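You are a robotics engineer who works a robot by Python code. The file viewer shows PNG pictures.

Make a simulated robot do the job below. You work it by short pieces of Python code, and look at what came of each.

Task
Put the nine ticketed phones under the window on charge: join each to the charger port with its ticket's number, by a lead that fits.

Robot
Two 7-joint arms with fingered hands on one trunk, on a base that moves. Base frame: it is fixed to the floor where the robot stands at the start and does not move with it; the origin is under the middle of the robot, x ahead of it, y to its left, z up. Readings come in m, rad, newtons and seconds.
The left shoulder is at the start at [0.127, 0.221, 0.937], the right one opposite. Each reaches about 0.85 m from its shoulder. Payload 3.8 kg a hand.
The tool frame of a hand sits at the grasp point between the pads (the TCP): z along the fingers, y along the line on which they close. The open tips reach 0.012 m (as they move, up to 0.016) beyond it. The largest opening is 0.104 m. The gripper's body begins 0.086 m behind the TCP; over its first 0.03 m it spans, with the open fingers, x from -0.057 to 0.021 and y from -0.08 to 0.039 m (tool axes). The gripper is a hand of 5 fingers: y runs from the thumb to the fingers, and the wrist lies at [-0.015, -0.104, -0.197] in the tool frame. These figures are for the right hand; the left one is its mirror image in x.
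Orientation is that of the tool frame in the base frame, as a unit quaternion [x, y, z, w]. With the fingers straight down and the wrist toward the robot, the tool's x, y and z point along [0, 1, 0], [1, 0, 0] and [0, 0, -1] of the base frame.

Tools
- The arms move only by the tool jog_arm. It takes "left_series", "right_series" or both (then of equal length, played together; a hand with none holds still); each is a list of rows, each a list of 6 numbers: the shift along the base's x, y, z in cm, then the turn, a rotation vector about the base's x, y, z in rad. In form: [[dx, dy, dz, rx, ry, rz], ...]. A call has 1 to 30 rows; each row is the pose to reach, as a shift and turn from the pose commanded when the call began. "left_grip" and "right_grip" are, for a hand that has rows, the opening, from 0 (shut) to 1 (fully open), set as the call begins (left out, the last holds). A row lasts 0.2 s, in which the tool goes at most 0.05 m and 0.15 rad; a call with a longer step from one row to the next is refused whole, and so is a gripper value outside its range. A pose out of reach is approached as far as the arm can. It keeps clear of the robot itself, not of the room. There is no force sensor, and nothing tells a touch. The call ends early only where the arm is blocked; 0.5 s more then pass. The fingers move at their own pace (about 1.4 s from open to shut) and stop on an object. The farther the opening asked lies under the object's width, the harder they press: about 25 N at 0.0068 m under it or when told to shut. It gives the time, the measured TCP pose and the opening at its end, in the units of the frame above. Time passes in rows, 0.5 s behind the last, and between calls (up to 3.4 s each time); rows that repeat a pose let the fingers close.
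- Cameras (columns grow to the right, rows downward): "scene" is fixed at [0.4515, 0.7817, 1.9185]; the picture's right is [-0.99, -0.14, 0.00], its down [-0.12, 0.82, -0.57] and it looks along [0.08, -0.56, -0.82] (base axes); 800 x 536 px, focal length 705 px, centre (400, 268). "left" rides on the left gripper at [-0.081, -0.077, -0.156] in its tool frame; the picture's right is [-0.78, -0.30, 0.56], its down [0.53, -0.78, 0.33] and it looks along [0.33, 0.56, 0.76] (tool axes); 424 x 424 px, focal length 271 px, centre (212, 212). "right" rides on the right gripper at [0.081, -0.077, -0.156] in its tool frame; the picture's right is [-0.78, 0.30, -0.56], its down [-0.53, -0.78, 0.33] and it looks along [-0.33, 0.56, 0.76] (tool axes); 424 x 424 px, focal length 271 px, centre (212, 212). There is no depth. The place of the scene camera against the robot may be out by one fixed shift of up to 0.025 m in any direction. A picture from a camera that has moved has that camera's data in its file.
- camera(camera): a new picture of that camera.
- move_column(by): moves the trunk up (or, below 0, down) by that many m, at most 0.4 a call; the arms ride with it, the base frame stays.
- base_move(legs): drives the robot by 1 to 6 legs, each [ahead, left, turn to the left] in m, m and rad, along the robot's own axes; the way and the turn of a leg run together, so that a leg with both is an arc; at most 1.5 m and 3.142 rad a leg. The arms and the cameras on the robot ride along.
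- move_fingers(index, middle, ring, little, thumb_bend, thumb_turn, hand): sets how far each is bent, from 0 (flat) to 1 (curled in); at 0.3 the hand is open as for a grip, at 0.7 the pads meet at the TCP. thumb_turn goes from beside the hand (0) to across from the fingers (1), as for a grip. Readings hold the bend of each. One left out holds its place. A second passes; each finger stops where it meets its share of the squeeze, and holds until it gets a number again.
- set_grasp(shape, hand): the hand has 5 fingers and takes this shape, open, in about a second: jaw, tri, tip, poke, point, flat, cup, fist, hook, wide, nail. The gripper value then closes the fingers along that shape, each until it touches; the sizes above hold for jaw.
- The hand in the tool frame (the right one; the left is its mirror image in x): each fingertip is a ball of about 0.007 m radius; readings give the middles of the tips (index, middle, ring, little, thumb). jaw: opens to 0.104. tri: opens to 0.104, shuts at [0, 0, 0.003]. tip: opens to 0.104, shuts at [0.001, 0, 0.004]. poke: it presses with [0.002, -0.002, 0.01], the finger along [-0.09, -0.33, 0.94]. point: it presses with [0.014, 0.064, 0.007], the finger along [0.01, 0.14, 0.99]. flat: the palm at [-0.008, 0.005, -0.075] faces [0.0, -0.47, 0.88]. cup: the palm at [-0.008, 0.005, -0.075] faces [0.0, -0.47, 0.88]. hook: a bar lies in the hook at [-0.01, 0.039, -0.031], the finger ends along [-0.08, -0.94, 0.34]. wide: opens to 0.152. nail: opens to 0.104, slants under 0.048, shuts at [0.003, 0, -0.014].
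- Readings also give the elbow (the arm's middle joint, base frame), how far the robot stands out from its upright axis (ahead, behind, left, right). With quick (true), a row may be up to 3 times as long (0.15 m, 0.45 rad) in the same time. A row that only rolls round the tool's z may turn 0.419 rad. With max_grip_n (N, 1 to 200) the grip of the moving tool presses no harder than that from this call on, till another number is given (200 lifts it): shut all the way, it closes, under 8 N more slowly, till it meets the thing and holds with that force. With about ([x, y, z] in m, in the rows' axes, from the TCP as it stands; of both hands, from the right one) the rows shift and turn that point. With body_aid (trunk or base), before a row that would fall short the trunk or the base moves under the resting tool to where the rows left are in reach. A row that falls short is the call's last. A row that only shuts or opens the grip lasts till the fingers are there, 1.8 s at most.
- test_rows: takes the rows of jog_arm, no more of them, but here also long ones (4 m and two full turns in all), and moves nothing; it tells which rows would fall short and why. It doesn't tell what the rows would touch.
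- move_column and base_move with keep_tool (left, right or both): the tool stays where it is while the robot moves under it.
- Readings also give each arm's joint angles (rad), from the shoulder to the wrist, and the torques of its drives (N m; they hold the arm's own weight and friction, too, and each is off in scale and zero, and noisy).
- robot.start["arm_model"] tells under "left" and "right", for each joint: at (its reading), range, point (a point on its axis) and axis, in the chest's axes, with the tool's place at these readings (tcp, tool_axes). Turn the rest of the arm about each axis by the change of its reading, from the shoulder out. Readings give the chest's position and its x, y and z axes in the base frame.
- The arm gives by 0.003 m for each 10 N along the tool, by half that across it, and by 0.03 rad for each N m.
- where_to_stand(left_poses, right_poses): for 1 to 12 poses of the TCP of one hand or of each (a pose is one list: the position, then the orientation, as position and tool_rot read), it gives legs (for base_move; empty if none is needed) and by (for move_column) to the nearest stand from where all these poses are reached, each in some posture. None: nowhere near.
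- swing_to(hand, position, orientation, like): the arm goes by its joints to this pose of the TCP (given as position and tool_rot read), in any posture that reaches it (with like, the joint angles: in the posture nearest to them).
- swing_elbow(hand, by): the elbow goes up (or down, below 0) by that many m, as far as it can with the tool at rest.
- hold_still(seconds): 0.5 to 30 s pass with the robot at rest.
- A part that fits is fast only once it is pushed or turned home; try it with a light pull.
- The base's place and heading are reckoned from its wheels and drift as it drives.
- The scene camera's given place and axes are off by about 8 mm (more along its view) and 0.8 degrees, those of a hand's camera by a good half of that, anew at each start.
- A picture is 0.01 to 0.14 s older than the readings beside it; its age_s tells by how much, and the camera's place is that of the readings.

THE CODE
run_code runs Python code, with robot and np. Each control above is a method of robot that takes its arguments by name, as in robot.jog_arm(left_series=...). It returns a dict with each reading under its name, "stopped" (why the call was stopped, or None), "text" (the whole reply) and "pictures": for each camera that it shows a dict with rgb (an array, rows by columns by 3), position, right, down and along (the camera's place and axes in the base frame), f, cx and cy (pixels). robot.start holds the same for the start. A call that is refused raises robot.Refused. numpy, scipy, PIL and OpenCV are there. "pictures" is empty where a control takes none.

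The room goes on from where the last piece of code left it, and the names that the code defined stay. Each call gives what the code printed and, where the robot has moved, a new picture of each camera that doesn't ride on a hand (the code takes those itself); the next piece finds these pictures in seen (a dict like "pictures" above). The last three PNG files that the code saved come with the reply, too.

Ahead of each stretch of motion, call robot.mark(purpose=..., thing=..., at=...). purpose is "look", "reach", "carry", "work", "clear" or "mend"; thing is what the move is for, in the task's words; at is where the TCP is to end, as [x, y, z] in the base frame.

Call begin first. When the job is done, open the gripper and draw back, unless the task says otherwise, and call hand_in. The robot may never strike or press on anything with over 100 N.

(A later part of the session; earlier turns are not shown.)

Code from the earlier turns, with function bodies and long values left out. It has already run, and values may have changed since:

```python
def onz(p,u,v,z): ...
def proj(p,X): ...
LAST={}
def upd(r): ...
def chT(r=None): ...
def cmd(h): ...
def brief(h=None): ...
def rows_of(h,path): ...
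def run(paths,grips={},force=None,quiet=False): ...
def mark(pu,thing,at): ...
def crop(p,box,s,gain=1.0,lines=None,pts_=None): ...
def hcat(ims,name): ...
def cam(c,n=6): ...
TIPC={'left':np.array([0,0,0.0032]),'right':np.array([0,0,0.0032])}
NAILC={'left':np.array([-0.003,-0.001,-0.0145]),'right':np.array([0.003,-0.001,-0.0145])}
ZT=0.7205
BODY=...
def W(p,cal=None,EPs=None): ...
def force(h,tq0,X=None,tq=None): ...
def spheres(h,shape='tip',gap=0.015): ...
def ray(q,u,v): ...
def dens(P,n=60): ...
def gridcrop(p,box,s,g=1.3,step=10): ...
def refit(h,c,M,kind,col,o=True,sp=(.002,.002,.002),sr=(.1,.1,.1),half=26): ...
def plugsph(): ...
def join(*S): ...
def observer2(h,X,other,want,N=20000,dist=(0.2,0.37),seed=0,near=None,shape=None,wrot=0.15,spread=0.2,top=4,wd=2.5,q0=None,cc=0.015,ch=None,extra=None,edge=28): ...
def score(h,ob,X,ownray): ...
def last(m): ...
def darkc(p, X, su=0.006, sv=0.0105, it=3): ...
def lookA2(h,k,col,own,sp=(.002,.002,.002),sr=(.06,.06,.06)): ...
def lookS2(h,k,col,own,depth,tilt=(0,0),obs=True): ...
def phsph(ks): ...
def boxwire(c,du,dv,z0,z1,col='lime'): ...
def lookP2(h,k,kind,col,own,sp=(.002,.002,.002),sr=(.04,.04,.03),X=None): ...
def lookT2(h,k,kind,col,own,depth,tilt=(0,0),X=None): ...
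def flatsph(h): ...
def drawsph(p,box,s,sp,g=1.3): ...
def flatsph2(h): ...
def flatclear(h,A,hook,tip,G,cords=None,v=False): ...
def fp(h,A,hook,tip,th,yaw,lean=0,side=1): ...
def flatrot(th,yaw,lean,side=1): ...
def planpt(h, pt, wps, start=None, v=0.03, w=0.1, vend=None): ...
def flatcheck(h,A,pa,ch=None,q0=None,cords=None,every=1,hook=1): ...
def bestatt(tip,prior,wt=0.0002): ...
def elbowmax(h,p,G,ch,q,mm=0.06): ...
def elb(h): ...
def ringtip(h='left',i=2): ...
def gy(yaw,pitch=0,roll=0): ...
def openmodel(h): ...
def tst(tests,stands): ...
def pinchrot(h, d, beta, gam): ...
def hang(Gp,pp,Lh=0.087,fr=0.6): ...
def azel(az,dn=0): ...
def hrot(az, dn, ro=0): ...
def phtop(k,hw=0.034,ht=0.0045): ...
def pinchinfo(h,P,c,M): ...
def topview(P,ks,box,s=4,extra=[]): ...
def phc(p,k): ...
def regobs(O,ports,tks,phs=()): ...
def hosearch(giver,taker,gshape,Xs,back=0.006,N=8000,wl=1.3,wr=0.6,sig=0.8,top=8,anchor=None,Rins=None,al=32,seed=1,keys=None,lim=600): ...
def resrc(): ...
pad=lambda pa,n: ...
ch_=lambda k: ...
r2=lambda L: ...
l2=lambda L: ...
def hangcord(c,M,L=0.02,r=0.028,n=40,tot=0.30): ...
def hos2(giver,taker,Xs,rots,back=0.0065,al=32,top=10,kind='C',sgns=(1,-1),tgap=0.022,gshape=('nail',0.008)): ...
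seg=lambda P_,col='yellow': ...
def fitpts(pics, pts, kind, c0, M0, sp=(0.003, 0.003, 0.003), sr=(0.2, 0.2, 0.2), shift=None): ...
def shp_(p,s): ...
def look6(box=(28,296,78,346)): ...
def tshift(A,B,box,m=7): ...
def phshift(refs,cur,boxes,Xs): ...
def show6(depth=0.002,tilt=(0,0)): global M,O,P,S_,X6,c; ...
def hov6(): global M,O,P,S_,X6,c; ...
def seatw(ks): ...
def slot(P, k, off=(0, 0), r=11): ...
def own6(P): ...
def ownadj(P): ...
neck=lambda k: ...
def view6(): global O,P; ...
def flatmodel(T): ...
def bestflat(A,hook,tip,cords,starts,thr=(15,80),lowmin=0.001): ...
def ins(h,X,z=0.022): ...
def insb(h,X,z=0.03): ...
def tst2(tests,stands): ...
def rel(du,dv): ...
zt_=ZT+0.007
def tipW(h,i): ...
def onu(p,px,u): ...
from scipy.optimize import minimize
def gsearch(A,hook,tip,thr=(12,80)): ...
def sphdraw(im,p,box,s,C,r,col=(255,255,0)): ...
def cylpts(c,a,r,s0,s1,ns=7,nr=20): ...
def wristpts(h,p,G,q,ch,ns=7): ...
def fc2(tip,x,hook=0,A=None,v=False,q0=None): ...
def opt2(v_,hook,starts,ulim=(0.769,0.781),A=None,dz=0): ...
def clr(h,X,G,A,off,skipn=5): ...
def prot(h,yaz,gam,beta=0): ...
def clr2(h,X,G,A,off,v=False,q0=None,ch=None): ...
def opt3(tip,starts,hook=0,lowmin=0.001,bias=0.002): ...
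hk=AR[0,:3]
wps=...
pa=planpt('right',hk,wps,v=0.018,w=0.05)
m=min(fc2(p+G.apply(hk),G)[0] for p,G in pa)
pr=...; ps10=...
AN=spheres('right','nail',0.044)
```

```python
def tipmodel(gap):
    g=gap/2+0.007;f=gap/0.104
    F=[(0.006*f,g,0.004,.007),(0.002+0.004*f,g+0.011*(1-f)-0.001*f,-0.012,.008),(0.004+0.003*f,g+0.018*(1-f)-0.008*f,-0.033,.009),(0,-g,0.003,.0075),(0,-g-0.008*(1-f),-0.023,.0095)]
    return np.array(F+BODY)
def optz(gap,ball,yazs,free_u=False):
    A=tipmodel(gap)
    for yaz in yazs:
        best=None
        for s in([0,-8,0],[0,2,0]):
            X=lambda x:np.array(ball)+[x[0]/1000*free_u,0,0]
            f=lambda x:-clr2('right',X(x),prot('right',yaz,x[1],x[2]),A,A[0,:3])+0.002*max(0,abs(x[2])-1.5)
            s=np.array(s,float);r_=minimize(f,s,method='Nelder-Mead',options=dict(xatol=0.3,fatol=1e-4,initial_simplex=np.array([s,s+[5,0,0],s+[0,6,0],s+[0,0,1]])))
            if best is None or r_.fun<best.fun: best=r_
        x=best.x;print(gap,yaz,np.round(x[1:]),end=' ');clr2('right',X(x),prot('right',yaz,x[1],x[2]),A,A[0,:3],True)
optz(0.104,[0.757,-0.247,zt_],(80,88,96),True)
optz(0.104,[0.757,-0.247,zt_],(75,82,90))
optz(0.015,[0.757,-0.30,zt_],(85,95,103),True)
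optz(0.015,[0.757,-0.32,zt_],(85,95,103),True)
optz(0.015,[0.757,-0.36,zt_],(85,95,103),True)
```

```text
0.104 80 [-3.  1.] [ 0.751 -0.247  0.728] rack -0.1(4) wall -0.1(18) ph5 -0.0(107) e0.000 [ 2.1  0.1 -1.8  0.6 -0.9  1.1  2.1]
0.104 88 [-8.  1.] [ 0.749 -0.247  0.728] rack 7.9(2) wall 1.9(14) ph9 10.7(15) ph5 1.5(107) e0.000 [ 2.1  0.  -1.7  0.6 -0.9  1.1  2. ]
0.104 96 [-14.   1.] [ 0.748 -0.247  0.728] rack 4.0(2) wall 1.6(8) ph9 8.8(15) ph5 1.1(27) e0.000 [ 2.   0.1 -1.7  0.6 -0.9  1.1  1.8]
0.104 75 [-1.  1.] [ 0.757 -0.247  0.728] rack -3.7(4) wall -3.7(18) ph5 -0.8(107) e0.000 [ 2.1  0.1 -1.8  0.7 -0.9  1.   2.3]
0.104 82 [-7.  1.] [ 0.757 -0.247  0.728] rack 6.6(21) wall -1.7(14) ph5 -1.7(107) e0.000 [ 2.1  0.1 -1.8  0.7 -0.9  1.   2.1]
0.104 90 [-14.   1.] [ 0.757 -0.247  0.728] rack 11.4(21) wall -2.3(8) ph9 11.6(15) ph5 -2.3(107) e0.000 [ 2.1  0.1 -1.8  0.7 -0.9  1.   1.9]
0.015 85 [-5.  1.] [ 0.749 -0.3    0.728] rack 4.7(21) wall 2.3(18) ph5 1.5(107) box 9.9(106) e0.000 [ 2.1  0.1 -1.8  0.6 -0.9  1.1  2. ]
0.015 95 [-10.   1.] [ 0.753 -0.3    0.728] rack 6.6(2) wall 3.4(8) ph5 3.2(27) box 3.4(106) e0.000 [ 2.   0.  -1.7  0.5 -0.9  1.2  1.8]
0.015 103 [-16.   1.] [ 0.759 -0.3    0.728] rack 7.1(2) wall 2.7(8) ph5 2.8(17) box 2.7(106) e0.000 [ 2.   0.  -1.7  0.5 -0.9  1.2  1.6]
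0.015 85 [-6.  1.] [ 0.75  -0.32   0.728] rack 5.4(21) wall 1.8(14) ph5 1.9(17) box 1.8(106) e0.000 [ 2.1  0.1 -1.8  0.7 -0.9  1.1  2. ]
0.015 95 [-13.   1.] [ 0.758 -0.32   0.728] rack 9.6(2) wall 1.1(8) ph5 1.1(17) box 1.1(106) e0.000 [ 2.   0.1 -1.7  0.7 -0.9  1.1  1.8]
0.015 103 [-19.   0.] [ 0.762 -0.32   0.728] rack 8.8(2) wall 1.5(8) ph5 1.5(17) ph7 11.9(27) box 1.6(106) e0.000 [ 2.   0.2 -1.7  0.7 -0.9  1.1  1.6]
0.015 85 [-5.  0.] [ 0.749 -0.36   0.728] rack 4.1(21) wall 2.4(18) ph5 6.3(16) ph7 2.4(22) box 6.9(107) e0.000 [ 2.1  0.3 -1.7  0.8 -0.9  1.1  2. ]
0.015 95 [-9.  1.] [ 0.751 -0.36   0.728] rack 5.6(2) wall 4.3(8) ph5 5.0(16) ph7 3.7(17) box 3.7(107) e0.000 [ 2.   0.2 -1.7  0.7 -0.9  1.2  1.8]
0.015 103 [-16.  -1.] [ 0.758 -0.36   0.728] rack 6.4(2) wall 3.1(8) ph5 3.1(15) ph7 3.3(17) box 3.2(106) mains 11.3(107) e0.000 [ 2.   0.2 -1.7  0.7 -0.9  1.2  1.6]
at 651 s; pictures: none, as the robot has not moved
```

```python
mark('reach','lead for phone 8',cmd('right')[0])
upd(robot.move_fingers(ring=0.08,hand='right'));print(LAST['right_bend'],LAST['right_fingertips']);AR=flatsph2('right');AR[35,3]=0.021;hk=AR[0,:3]
for tip in([0.766,-0.30,zt_+0.014],[0.766,-0.28,zt_+0.013],[0.766,-0.2605,zt_+0.012],[0.766,-0.2605,zt_+0.003],[0.765,-0.29,zt_+0.003],[0.764,-0.33,zt_+0.003],[0.762,-0.38,zt_+0.003]):
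    b=opt3(tip,[(41,10,-3),(38,10,-6)],lowmin=0.001,bias=0.002);G=flatrot(*b[1],-1);print('      little',np.round(np.array(tip)+G.apply(AR[1,:3]-AR[0,:3]),4))
```

```text
[0.0, 0.0, 0.08, 0.27, 0.73, 0.06] [[0.0115, 0.097, -0.025], [-0.0104, 0.1065, -0.0189], [-0.031, 0.0887, -0.0153], [-0.048, 0.0586, -0.0195], [0.0399, 0.0555, -0.0474]]
[ 0.766 -0.3    0.742] [35.7  9.7  0.5] rack 11.3(1) wall 11.0(2) ph5 12.3(24) ph7 9.0(31) box 12.5(106) low 1.0(1) e0.000
      little [ 0.7448 -0.3276  0.7425]
[ 0.766 -0.28   0.74 ] [36.3 10.5 -3.6] rack 9.9(1) wall 8.9(3) ph5 10.4(25) ph7 6.8(107) box 10.4(106) low 2.3(1) e0.000
      little [ 0.7434 -0.3064  0.7428]
[ 0.766 -0.26   0.74 ] [37.7 11.5 -3.5] rack 9.5(1) wall 8.4(3) ph5 6.5(31) ph7 7.1(107) box 10.4(106) mains 15.5(106) low 3.0(1) e0.000
      little [ 0.743  -0.2865  0.7425]
[ 0.766 -0.26   0.73 ] [39.3 10.8 -5.6] rack 9.3(1) wall 7.1(3) ph5 6.8(107) ph7 6.6(107) box 8.5(106) mains 12.3(106) low 4.4(1) e0.000
      little [ 0.7428 -0.2861  0.7349]
[ 0.765 -0.29   0.73 ] [41.  11.4  1.2] rack 9.7(1) wall 11.5(2) ph5 5.9(25) ph7 6.0(31) box 9.7(106) low 3.7(1) e0.000
      little [ 0.7432 -0.3169  0.7342]
[ 0.764 -0.33   0.73 ] [37.9  7.2  6.1] rack 12.2(1) wall 15.8(2) ph7 10.4(24) box 13.1(107) low 1.0(1) e0.000
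      little [ 0.7457 -0.3596  0.7315]
[ 0.762 -0.38   0.73 ] [46.8  6.9 11.5] rack 12.1(1) ph7 10.6(24) box 13.5(107) mains 14.0(41) low 5.0(1) e0.000
      little [ 0.7456 -0.4103  0.7355]
at 651 s; pictures: scene
```

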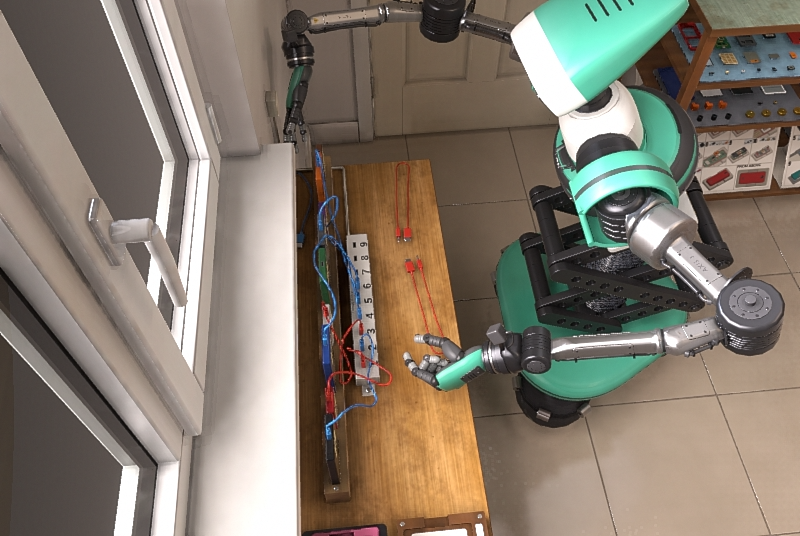

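```python
wps=[([0.763,-0.39,zt_+0.045],flatrot(40,12,3,-1)),([0.765,-0.33,zt_+0.023],flatrot(37,10.8,1,-1)),([0.766,-0.29,zt_+0.014],flatrot(36.5,10.5,-2,-1)),([0.766,-0.2605,zt_+0.012],flatrot(37,10.9,-3,-1))]
pa=planpt('right',hk,wps,v=0.018,w=0.05,vend=0.005);ms=[fc2(p+G.apply(hk),G)[0] for p,G in pa];print(np.round(np.array(ms)*1e3,1))
if min(ms)>0.0055:
    mark('reach','lead for phone 8',pa[-1][0]);run({'right':pa});tq0=np.array(LAST['right_joint torques']);t=tipW('right',2);print(np.round(t,4))
    e=np.array([0.766,-0.2605])-t[:2];zb=zt_+0.0018
    pa=planpt('right',hk,[([0.766+0.7*e[0],-0.2605+0.7*e[1],zb],flatrot(37.5,10.3,-3,-1))],v=0.0035,w=0.04);fc2(pa[-1][0]+pa[-1][1].apply(hk),pa[-1][1],0,None,True)
    mark('work','lead for phone 8',pa[-1][0]);run({'right':pa},quiet=True)
    print([np.round(tipW('right',i),4) for i in (1,2,3)],LAST['right_bend'],LAST['right_fingertips'][2],force('right',tq0,tipW('right',2))[0])
    ps8=cam('scene',8);pts_=[(tipW('right',i),(255,0,0)) for i in range(4)]
    hcat([crop(ps10,(290,160,330,270),9,1.9),crop(ps8,(290,160,330,270),9,1.9,pts_=pts_)],'a.png')
```

```text
[13.3 16.2 14.3 10.9  8.7  8.3  8.9  9.4  9.7  6.6  7.2  7.   6.6  6.5  6.5]
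right at [ 0.6967 -0.2726  0.8021] off mm [ 1.7 -0.3  0.4] mrad [-1. -1. -3.] gap 0.0387 idx [ 0.0115  0.097  -0.025 ] thb [ 0.0399  0.0555 -0.0474] q [ 1.95  0.21 -1.54  0.72 -0.7   1.2  -2.69] tq [17.63 -0.93  6.03  1.75  0.84 -0.32 -0.1 ]
[ 0.7692 -0.2613  0.7402]
[ 0.764 -0.26   0.729]  rack 7.9(1) wall 11.4(3) ph5 6.9(31) ph7 0.9(107) box 12.4(106) mains 14.6(106) low 2.8(1) e0.000
[array([ 0.7828, -0.242 ,  0.7382]), array([ 0.761 , -0.2584,  0.7299]), array([ 0.7417, -0.2865,  0.7321])] [0.0, 0.0, 0.09, 0.27, 0.73, 0.06] [-0.0301, 0.0869, -0.0126] [ 0.9 -0.2  2.9]
at 656 s; pictures: scene, a.png
```

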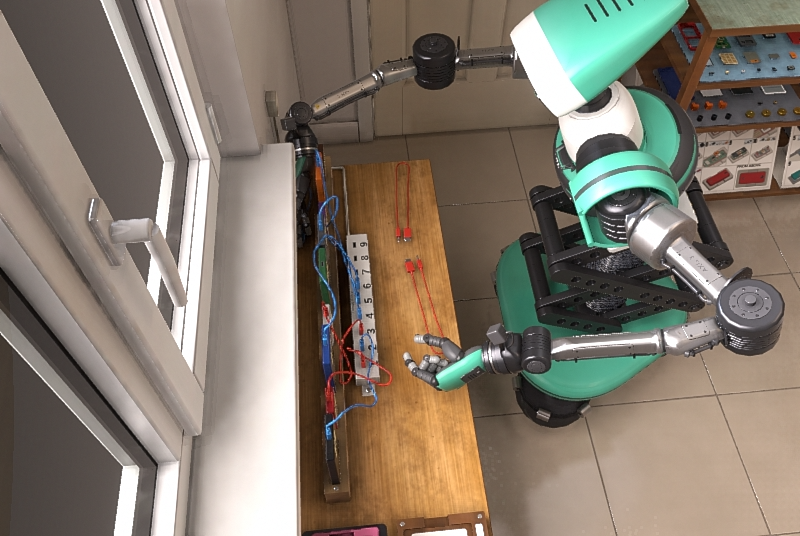

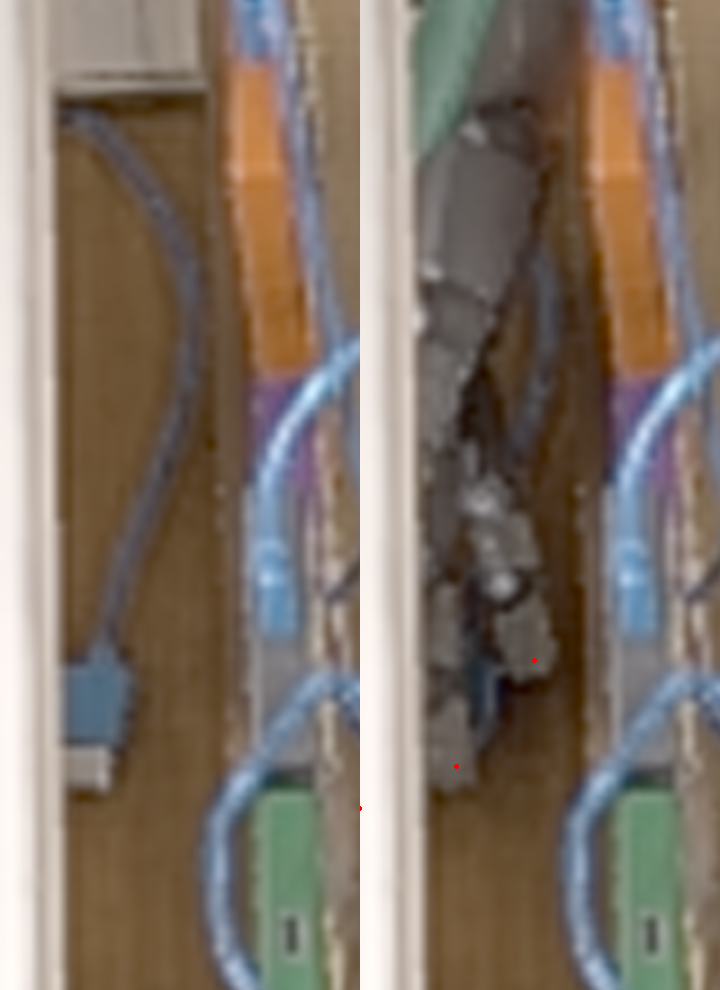

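```python
pa=planpt('right',hk,[([0.765,-0.275,zb],flatrot(38,10.3,-2,-1)),([0.7645,-0.30,zb-0.0003],flatrot(38.5,10,1,-1)),([0.763,-0.332,zb-0.0008],flatrot(39,8.8,4,-1))],v=0.007,w=0.04);print(np.round([1e3*fc2(p+G.apply(hk),G)[0] for p,G in pa],1))
mark('work','lead for phone 8',pa[-1][0])
run({'right':pa},quiet=True);print([np.round(tipW('right',i),4) for i in (1,2,3)],LAST['right_bend'],LAST['right_fingertips'][2],force('right',tq0,tipW('right',2))[0])
pr=cam('right',4);ps9=cam('scene',10)
pts_=[(tipW('right',i),(255,0,0)) for i in range(4)]
hcat([crop(pr,(130,70,424,330),3,1.9,pts_=pts_),crop(ps9,(290,150,330,260),9,2.1,pts_=pts_)],'a.png')
```

```text
[1.2 1.7 2.3 2.7 2.9 3.1 7.  7.9 8.2 8.6 9.8 9.7]
[array([ 0.7817, -0.3122,  0.7376]), array([ 0.7669, -0.3318,  0.726 ]), array([ 0.7457, -0.3607,  0.7295])] [0.0, 0.0, 0.07, 0.27, 0.71, 0.02] [-0.0321, 0.0906, -0.0152] [0.9 1.3 2.1]
at 659 s; pictures: scene, a.png
```

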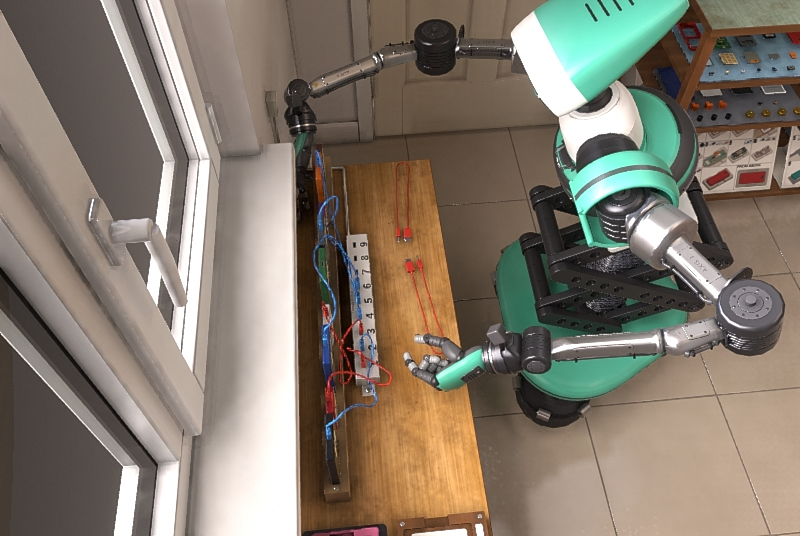

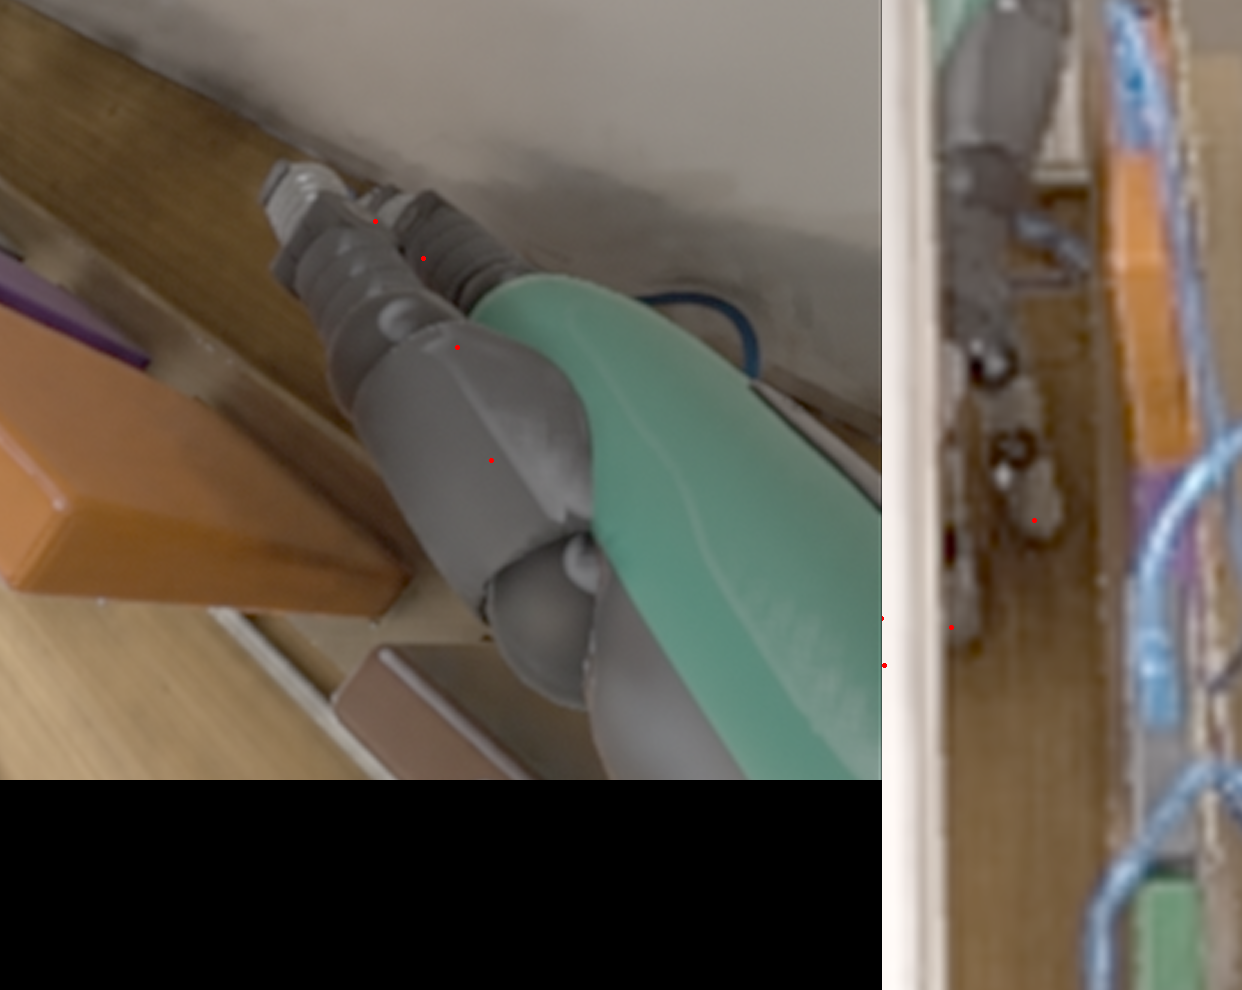

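```python
print('C was at',proj(W(pr),np.array([0.7787,-0.2573,ZT+0.006])),proj(W(pr),np.array([0.7804,-0.2421,ZT+0.004])))
for px in[(345,170),(363,169),(376,176),(381,188),(380,196)]: print(px,[np.round(onu(pr,px,u),3).tolist() for u in(0.80,0.79)])
for px in[(305.5,175),(312,178.5),(312,181),(305,181.5)]: print(px,[np.round(onz(W(ps9),*px,z),3).tolist() for z in(ZT+0.002,ZT+0.02)])
pr=cam('right',8)
hcat([gridcrop(pr,(320,140,424,240),8,2.0,10),gridcrop(ps9,(292,160,322,200),20,2.3,5)],'a.png')
```

```text
C was at [229.6637 138.9909] [221.2484 132.6194]
(345, 170) [[0.8, -0.369, 0.734], [0.79, -0.379, 0.769]]
(363, 169) [[0.8, -0.384, 0.754], [0.79, -0.391, 0.786]]
(376, 176) [[0.8, -0.392, 0.753], [0.79, -0.398, 0.785]]
(381, 188) [[0.8, -0.397, 0.734], [0.79, -0.402, 0.769]]
(380, 196) [[0.8, -0.397, 0.714], [0.79, -0.402, 0.753]]
(305.5, 175) [[0.747, -0.464, 0.722], [0.745, -0.447, 0.741]]
(312, 178.5) [[0.732, -0.452, 0.722], [0.731, -0.435, 0.741]]
(312, 181) [[0.732, -0.444, 0.722], [0.731, -0.428, 0.741]]
(305, 181.5) [[0.748, -0.444, 0.722], [0.747, -0.428, 0.741]]
at 659 s; pictures: a.png
```

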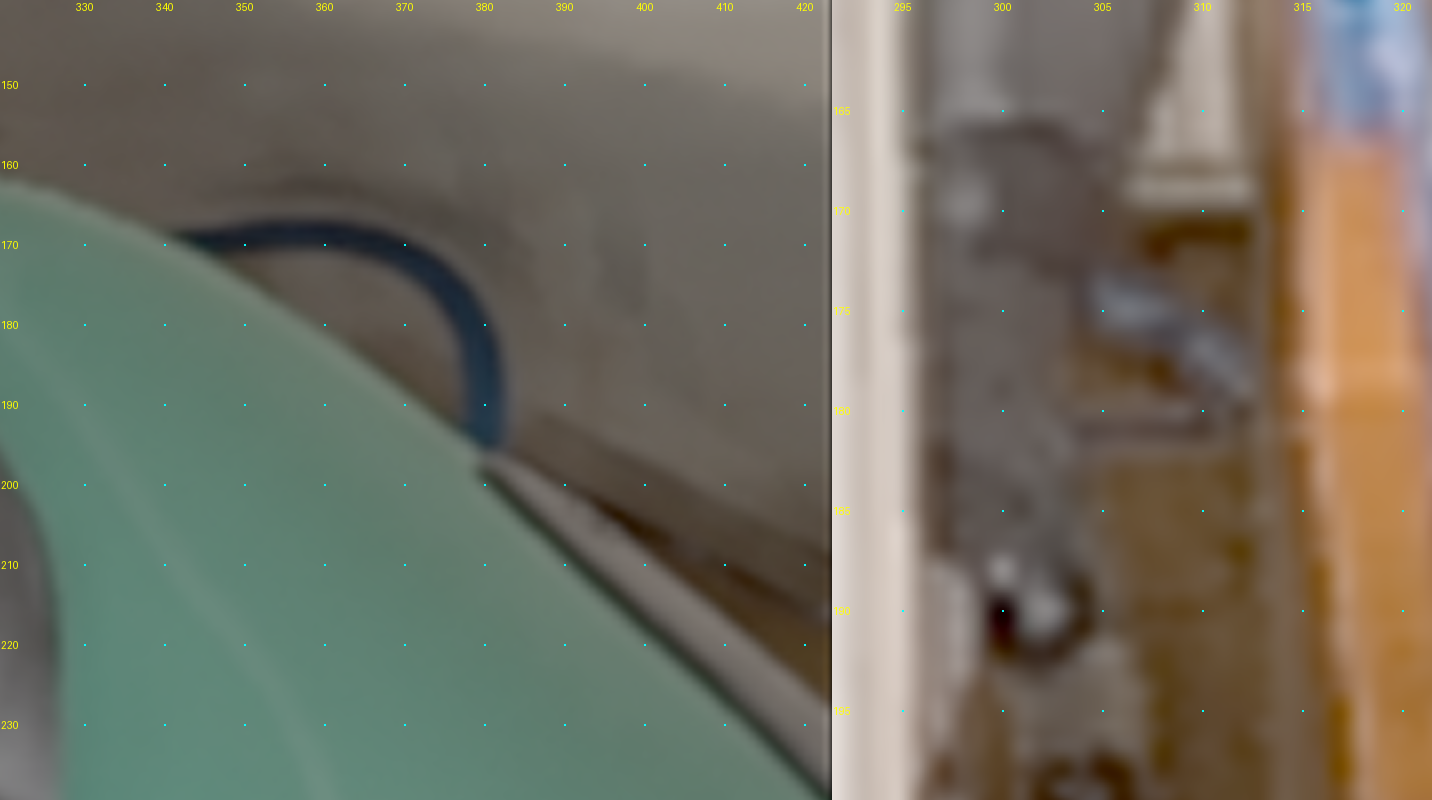

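```python
zb=zt_-0.0005
pa=planpt('right',hk,[([0.763,-0.355,zb],flatrot(42,9,4,-1)),([0.763,-0.385,zb],flatrot(46,9.5,5,-1))],v=0.007,w=0.04);print(np.round([1e3*fc2(p+G.apply(hk),G)[0] for p,G in pa],1))
mark('work','lead for phone 8',pa[-1][0])
run({'right':pa},quiet=True);print([np.round(tipW('right',i),4) for i in (1,2,3)],LAST['right_bend'],LAST['right_fingertips'][2],force('right',tq0,tipW('right',2))[0])
pr=cam('right',6);ps9=cam('scene',10)
pts_=[(tipW('right',i),(255,0,0)) for i in range(4)]
hcat([crop(pr,(110,50,424,330),3,1.9,pts_=pts_),crop(ps9,(290,150,330,260),9,2.1,pts_=pts_)],'a.png')
```

```text
[9.7 9.7 9.7 9.7 9.7 9.7 9.7 9.7 9.8]
[array([ 0.7802, -0.3636,  0.7366]), array([ 0.7637, -0.3839,  0.7281]), array([ 0.7448, -0.4133,  0.7343])] [0.0, 0.0, 0.08, 0.27, 0.72, 0.04] [-0.0304, 0.089, -0.0137] [ 0.4  0.6 -0.3]
at 661 s; pictures: scene, a.png
```

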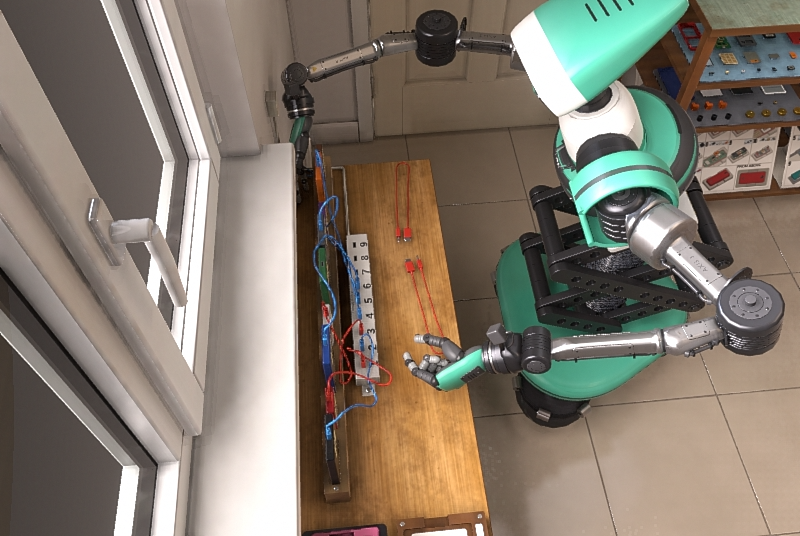

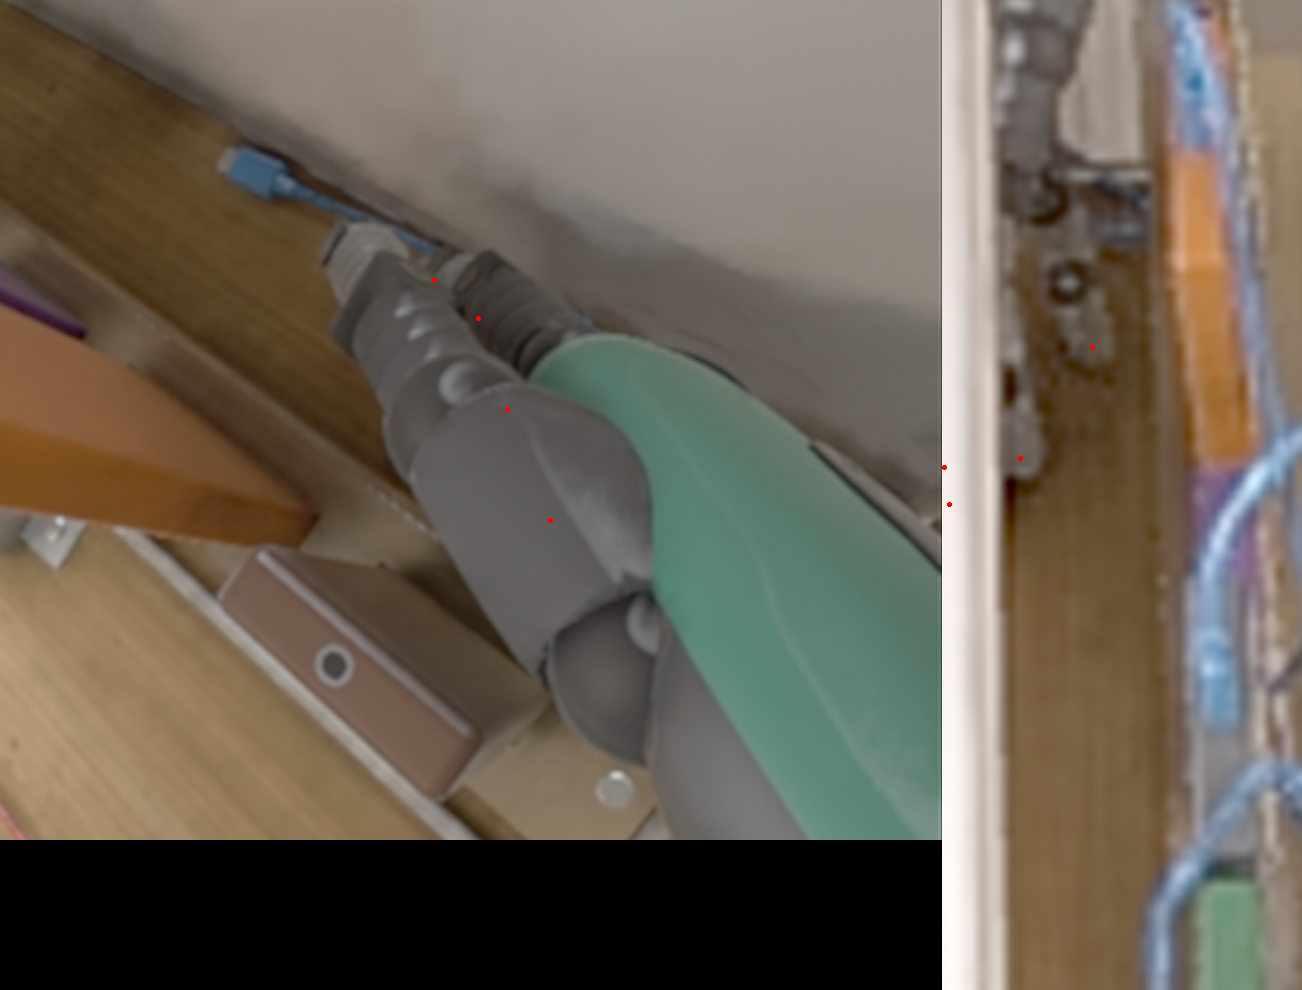

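```python
ps9=cam('scene',16);pr=cam('right',10)
hcat([gridcrop(pr,(220,100,424,250),5,2.0,20),gridcrop(ps9,(292,155,322,205),18,2.4,5)],'a.png')
print(np.round(onz(W(pr),195,108,ZT+0.006),4),np.round(onz(W(pr),250,133,ZT+0.002),4))
```

```text
[ 0.7852 -0.2608  0.7265] [ 0.7917 -0.3287  0.7225]
at 661 s; pictures: a.png
```

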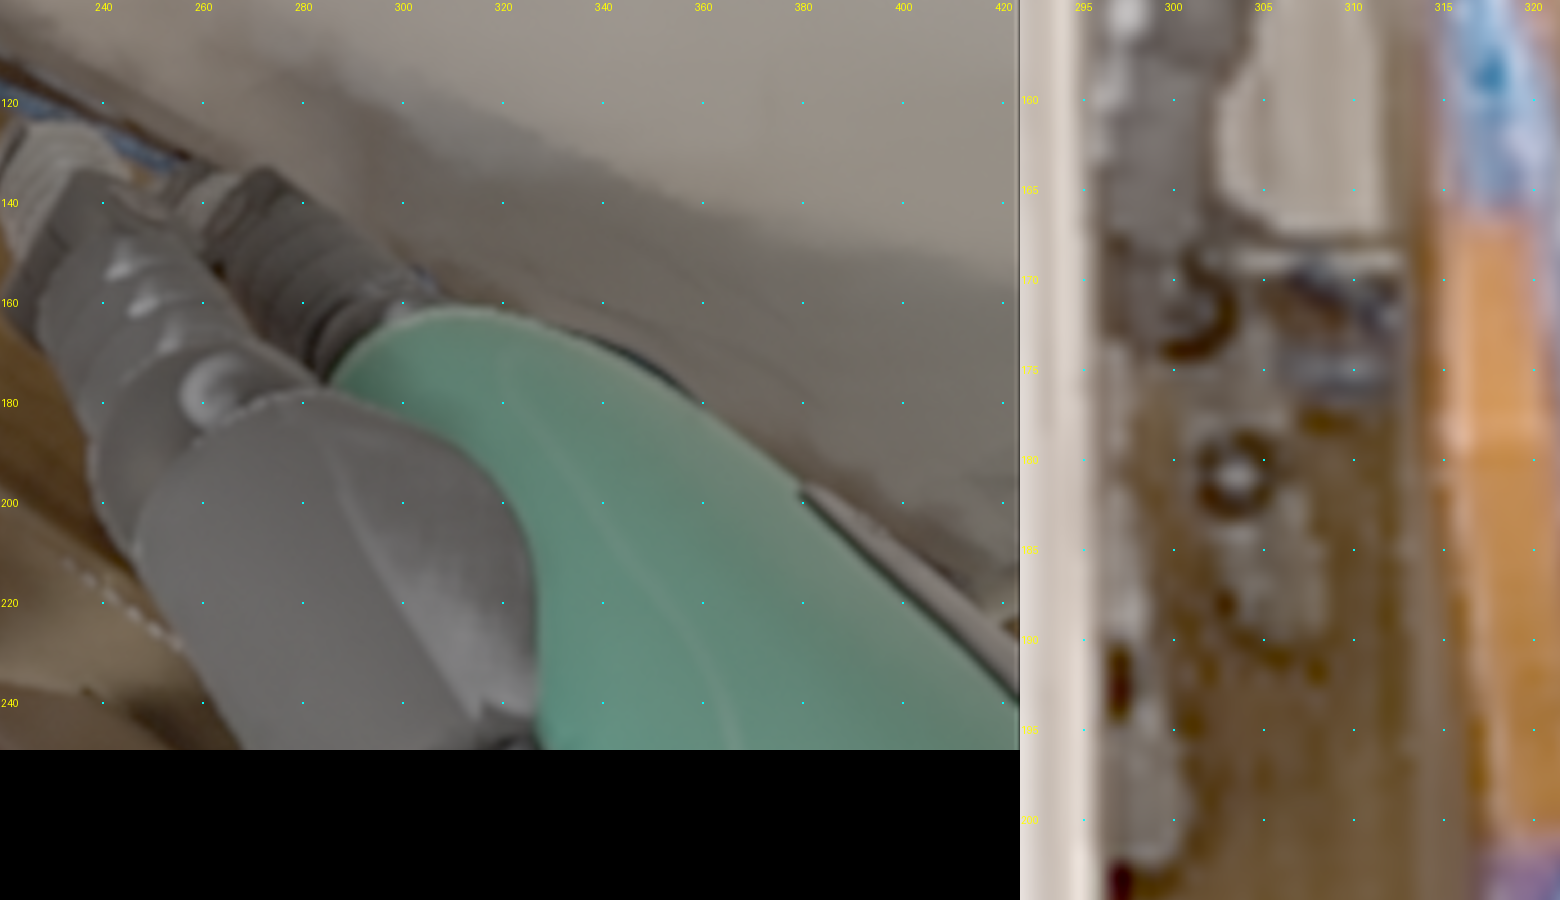

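```python
wps=[([0.762,-0.384,zt_+0.025],flatrot(44,11,4,-1)),([0.759,-0.41,zt_+0.06],flatrot(43,13,5,-1)),([0.752,-0.47,zt_+0.075],flatrot(45,14,6,-1)),([0.748,-0.545,zt_+0.07],flatrot(47,16,6,-1))]
pa=planpt('right',hk,wps,v=0.018,w=0.05);ms=[fc2(p+G.apply(hk),G)[0] for p,G in pa];print(np.round(np.array(ms)*1e3,1));t=robot.test_rows(right_series=rows_of('right',pa))['text'];print(t[:120])
if min(ms)>0.005 and t.startswith('every'):
    mark('look','lead for phone 8',pa[-1][0]);run({'right':pa})
    pr=cam('right',8);ps10=cam('scene',10)
    hcat([gridcrop(pr,(90,50,290,220),6,2.0,20),gridcrop(ps10,(292,155,328,245),11,2.2,5)],'a.png')
```

```text
[ 9.1  7.7  6.4 11.2 14.9 18.6 21.1 18.4 15.3 16.2 20.6 28.3 28.4]
every row is in reach
right fingertips at the last pose, as now bent (base frame): [[0.866, -0.327, 0.828], [0.87, -0.33
right at [ 0.6732 -0.5446  0.8559] off mm [0.6 1.6 0.3] mrad [-1. -2. -2.] gap 0.0388 idx [ 0.0115  0.097  -0.025 ] thb [ 0.0399  0.0555 -0.0474] q [ 2.14  0.71 -1.62  0.88 -0.77  1.55 -2.85] tq [16.09 -2.2   6.27  0.64  0.78 -0.17 -0.07]
at 665 s; pictures: scene, a.png
```

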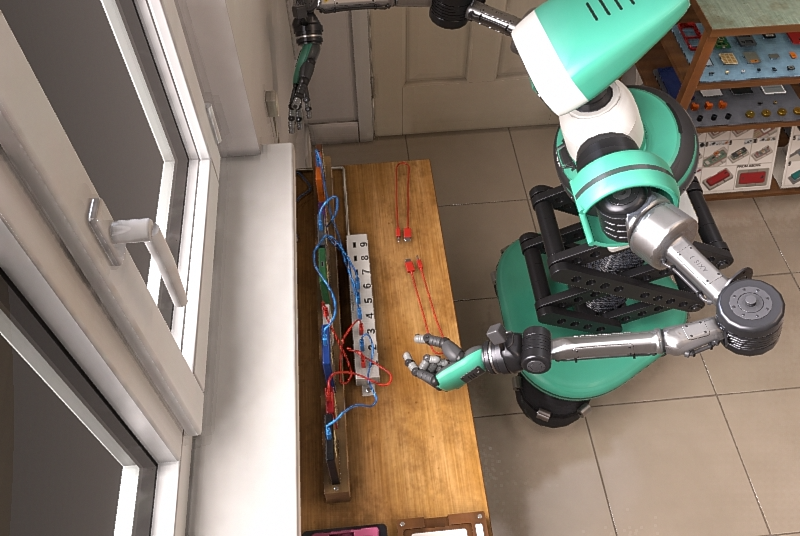

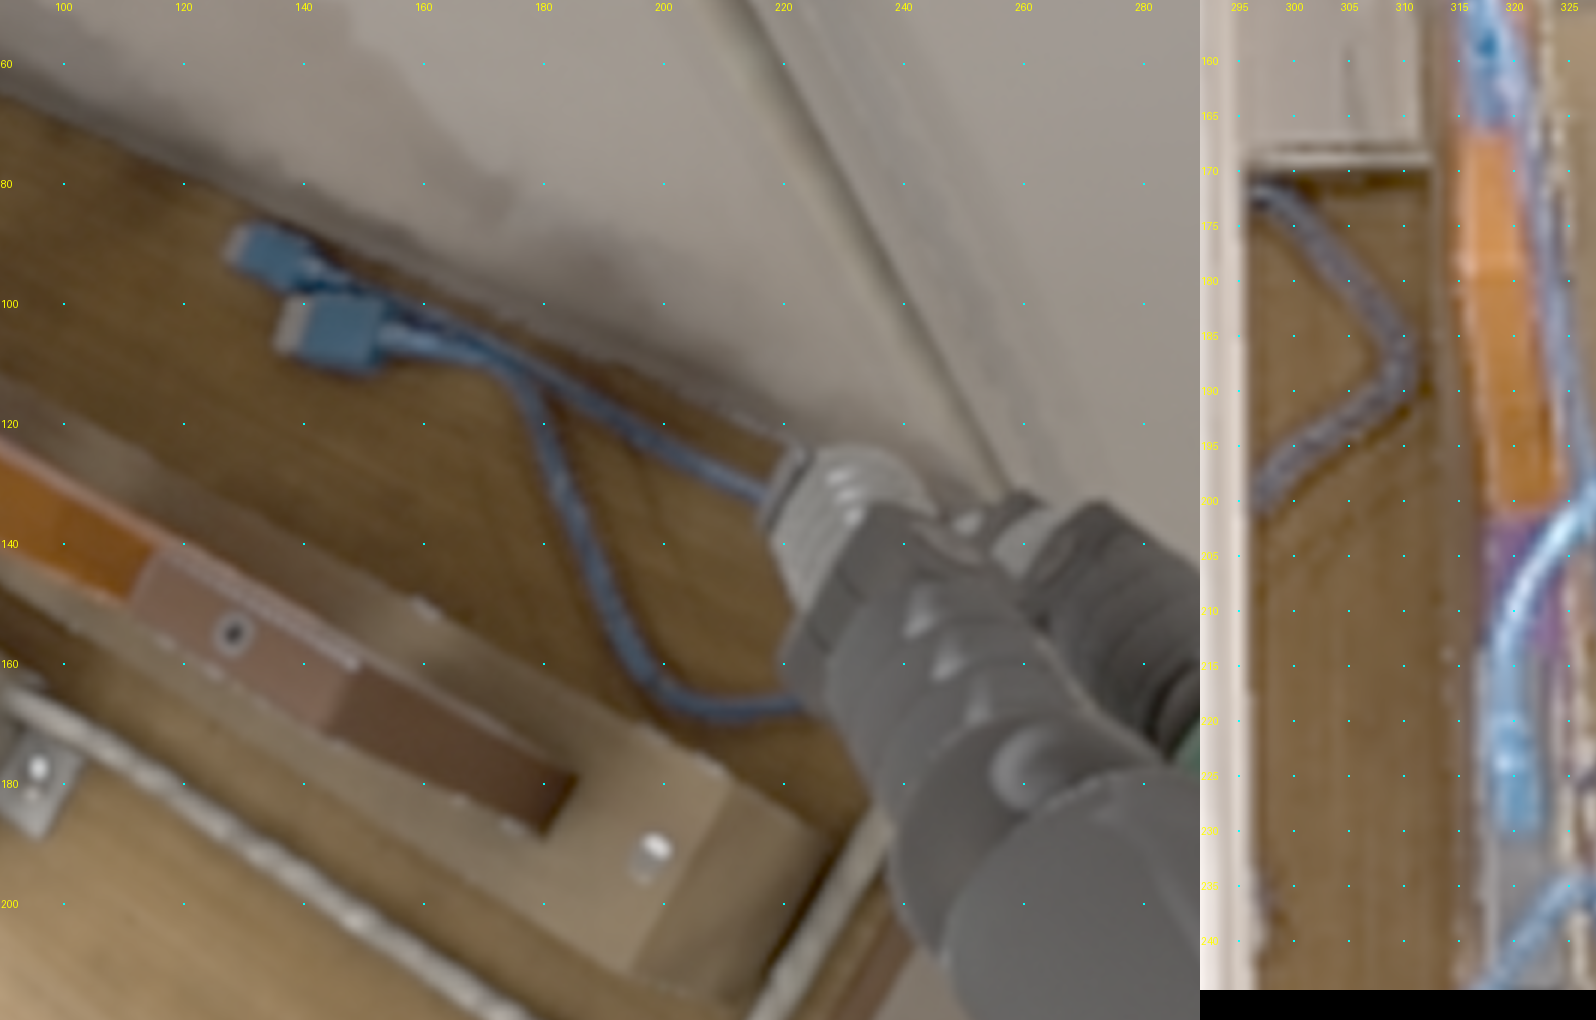

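```python
PR_=[(153,105),(162,106.5),(170,108.5),(176,112.5),(180,121),(184,133),(188,145),(192,155),(197,162.5),(203,166.5),(211,168),(220,167)]
PS_=[(296.7,200),(298,198),(300.5,195.5),(304,193),(307.5,190.5),(309.5,187.5),(309,184.5),(306.5,181),(303,177.5),(300,173.5),(297,172)]
def closest(pa_,A_,pb_,B_):
    out=[];Bd=dens(np.array([[x,y,0] for x,y in B_]),300)[:,:2]
    for a in A_:
        o,d=ray(W(pa_),*a);ts=np.linspace(0.15,0.5,700);X=o+ts[:,None]*d;X=X[(X[:,2]>ZT-0.005)&(X[:,2]<ZT+0.06)]
        uv=np.array([proj(W(pb_),x) for x in X]);D=np.linalg.norm(uv[:,None]-Bd[None],axis=2).min(1);i=D.argmin();out.append((a,np.round(X[i],4).tolist(),round(D[i],2)))
    return out
for o in closest(pr,PR_,ps10,PS_): print(o)
for px in[(145.5,104.5),(137.5,103),(153,105)]: print(np.round(onz(W(pr),*px,ZT+0.007),4))
hcat([gridcrop(pr,(120,80,230,180),9,2.2,10),gridcrop(ps10,(292,165,318,215),18,2.4,5)],'a.png')
```

```text
((153, 105), [0.771, -0.349, 0.7718], np.float64(4.14))
((162, 106.5), [0.7755, -0.356, 0.7647], np.float64(5.84))
((170, 108.5), [0.779, -0.3623, 0.7576], np.float64(7.03))
((176, 112.5), [0.779, -0.3682, 0.7512], np.float64(6.68))
((180, 121), [0.7731, -0.3736, 0.743], np.float64(3.51))
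((184, 133), [0.7626, -0.3841, 0.7375], np.float64(0.06))
((188, 145), [0.7515, -0.397, 0.7353], np.float64(0.04))
((192, 155), [0.7429, -0.4073, 0.7317], np.float64(0.03))
((197, 162.5), [0.7377, -0.4184, 0.7302], np.float64(0.05))
((203, 166.5), [0.7373, -0.425, 0.7233], np.float64(0.49))
((211, 168), [0.7404, -0.4365, 0.7239], np.float64(0.05))
((220, 167), [0.7467, -0.447, 0.7241], np.float64(0.08))
[ 0.7763 -0.2921  0.7275]
[ 0.7732 -0.2768  0.7275]
[ 0.7802 -0.3053  0.7275]
at 665 s; pictures: a.png
```

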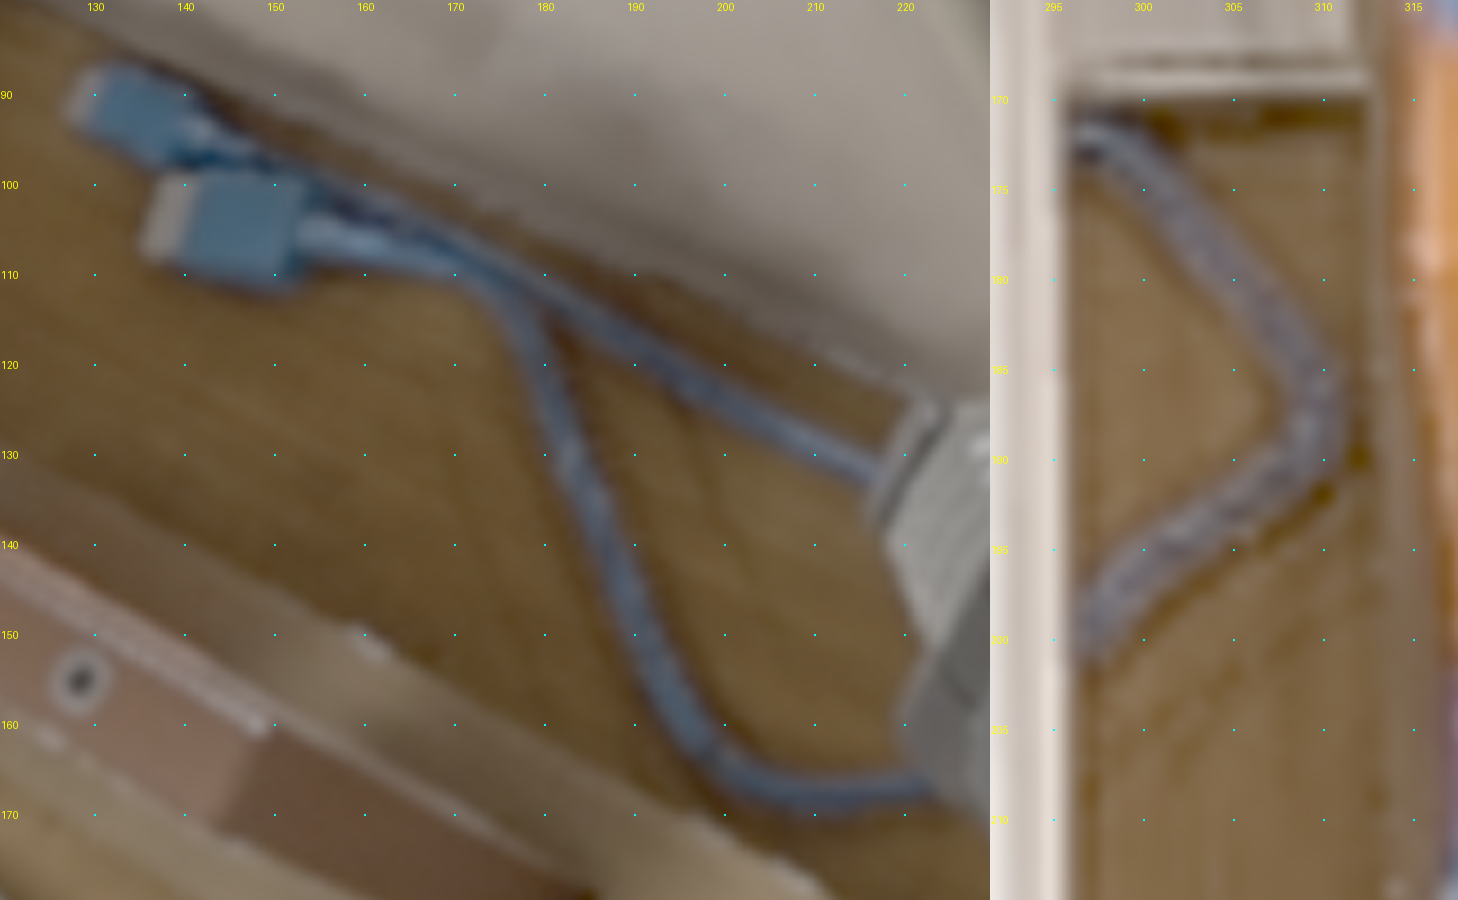

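```python
qR=np.array(LAST['right_joint angles']);chN=chT();AT=tipmodel(0.026);TC=TIPC['right']
def optp(X,yazs,A=AT,bl=10,starts=([-8,0],[-12,-8]),free=0):
    res=[]
    for yaz in yazs:
        best=None
        for s in starts:
            XX=lambda x:np.array(X)+[x[2]/1000*free,0,0]
            f=lambda x:-clr2('right',XX(x),prot('right',yaz,x[0],x[1]),A,TC)+0.002*max(0,abs(x[1])-bl)
            s=np.array(list(s)+[0],float);r_=minimize(f,s,method='Nelder-Mead',options=dict(xatol=0.3,fatol=5e-5,initial_simplex=np.array([s,s+[5,0,0],s+[0,6,0],s+[0,0,3]])))
            if best is None or r_.fun<best.fun: best=r_
        x=best.x;print(yaz,np.round(x[:2],1),end=' ');clr2('right',XX(x),prot('right',yaz,x[0],x[1]),A,TC,True);res.append(x)
    return res
for X in([0.748,-0.401,0.734],[0.753,-0.395,0.7355],[0.758,-0.389,0.7365]): optp(X,(90,98,106),bl=12)
optp([0.753,-0.40,0.76],(90,98),bl=12)
optp([0.753,-0.45,0.765],(90,98),bl=12,free=1)
```

```text
90 [-5.2 -4.6] [ 0.748 -0.401  0.734] rack 5.0(2) wall 4.4(14) ph5 11.5(5) ph7 4.5(22) box 5.6(107) mains 9.4(107) e0.000 [ 2.   0.3 -1.7  0.8 -0.8  1.2  1.8]
98 [ -6.4 -11. ] [ 0.748 -0.401  0.734] rack 1.3(2) wall 3.4(20) ph7 5.2(15) mains 1.3(107) e0.000 [ 2.   0.3 -1.6  0.6 -0.7  1.3  1.6]
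106 [ -9.  -11.9] [ 0.748 -0.401  0.734] rack -2.8(2) wall 1.6(20) ph5 10.5(2) ph7 2.5(15) box 9.9(106) mains -2.7(107) e0.000 [ 1.9  0.1 -1.6  0.3 -0.7  1.5  1.4]
90 [-9.3  7.3] [ 0.753 -0.395  0.736] rack 7.5(2) wall 3.6(8) ph5 5.9(15) ph7 3.6(22) box 4.2(106) e0.000 [ 2.1  0.3 -1.8  0.8 -0.9  1.1  1.9]
98 [-10.1 -11.9] [ 0.753 -0.395  0.736] rack 4.4(2) wall 4.6(8) ph7 5.3(15) mains 4.4(107) e0.000 [ 2.   0.3 -1.6  0.7 -0.7  1.2  1.6]
106 [-13.1 -12. ] [ 0.753 -0.395  0.736] rack -0.2(2) wall 5.0(20) ph7 2.0(15) box 11.7(106) mains -0.1(107) e0.000 [ 1.9  0.2 -1.6  0.5 -0.7  1.4  1.4]
90 [-13.3  10. ] [ 0.758 -0.389  0.736] rack 10.0(2) wall 1.7(8) ph5 1.7(16) ph7 1.7(17) box 9.5(106) e0.000 [ 2.1  0.3 -1.8  0.9 -1.   1.1  2. ]
98 [-12.5   6. ] [ 0.758 -0.389  0.736] rack 5.8(2) wall 3.5(8) ph5 3.5(15) ph7 3.2(16) box 3.3(106) e0.000 [ 2.1  0.2 -1.8  0.8 -0.9  1.2  1.7]
106 [-16.  -10.2] [ 0.758 -0.389  0.736] rack 2.5(2) wall 5.5(8) ph5 8.7(5) ph7 2.5(15) box 5.0(107) mains 2.5(107) e0.000 [ 2.   0.3 -1.6  0.6 -0.7  1.3  1.4]
90 [-9.7 11.5] [ 0.753 -0.4    0.76 ] wall 3.8(8) ph5 5.4(15) ph7 3.9(22) box 5.3(106) e0.000 [ 2.2  0.2 -1.8  0.8 -1.   1.2  2. ]
98 [-11.2 -11.5] [ 0.753 -0.4    0.76 ] rack 11.3(1) wall 5.5(8) ph7 3.6(15) box 3.9(107) mains 3.6(20) e0.000 [ 2.   0.4 -1.6  0.7 -0.7  1.2  1.6]
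90 [-11.5   2.3] [ 0.754 -0.45   0.765] wall 4.1(8) ph7 4.1(15) box 4.9(20) mains 4.1(20) e0.000 [ 2.1  0.5 -1.7  0.9 -0.9  1.1  1.9]
98 [-14.2  -1.8] [ 0.757 -0.45   0.765] wall 4.6(8) ph7 2.2(15) box 5.6(20) mains 2.2(19) e0.000 [ 2.1  0.4 -1.7  0.9 -0.8  1.2  1.6]
at 665 s; pictures: none, as the robot has not moved
```

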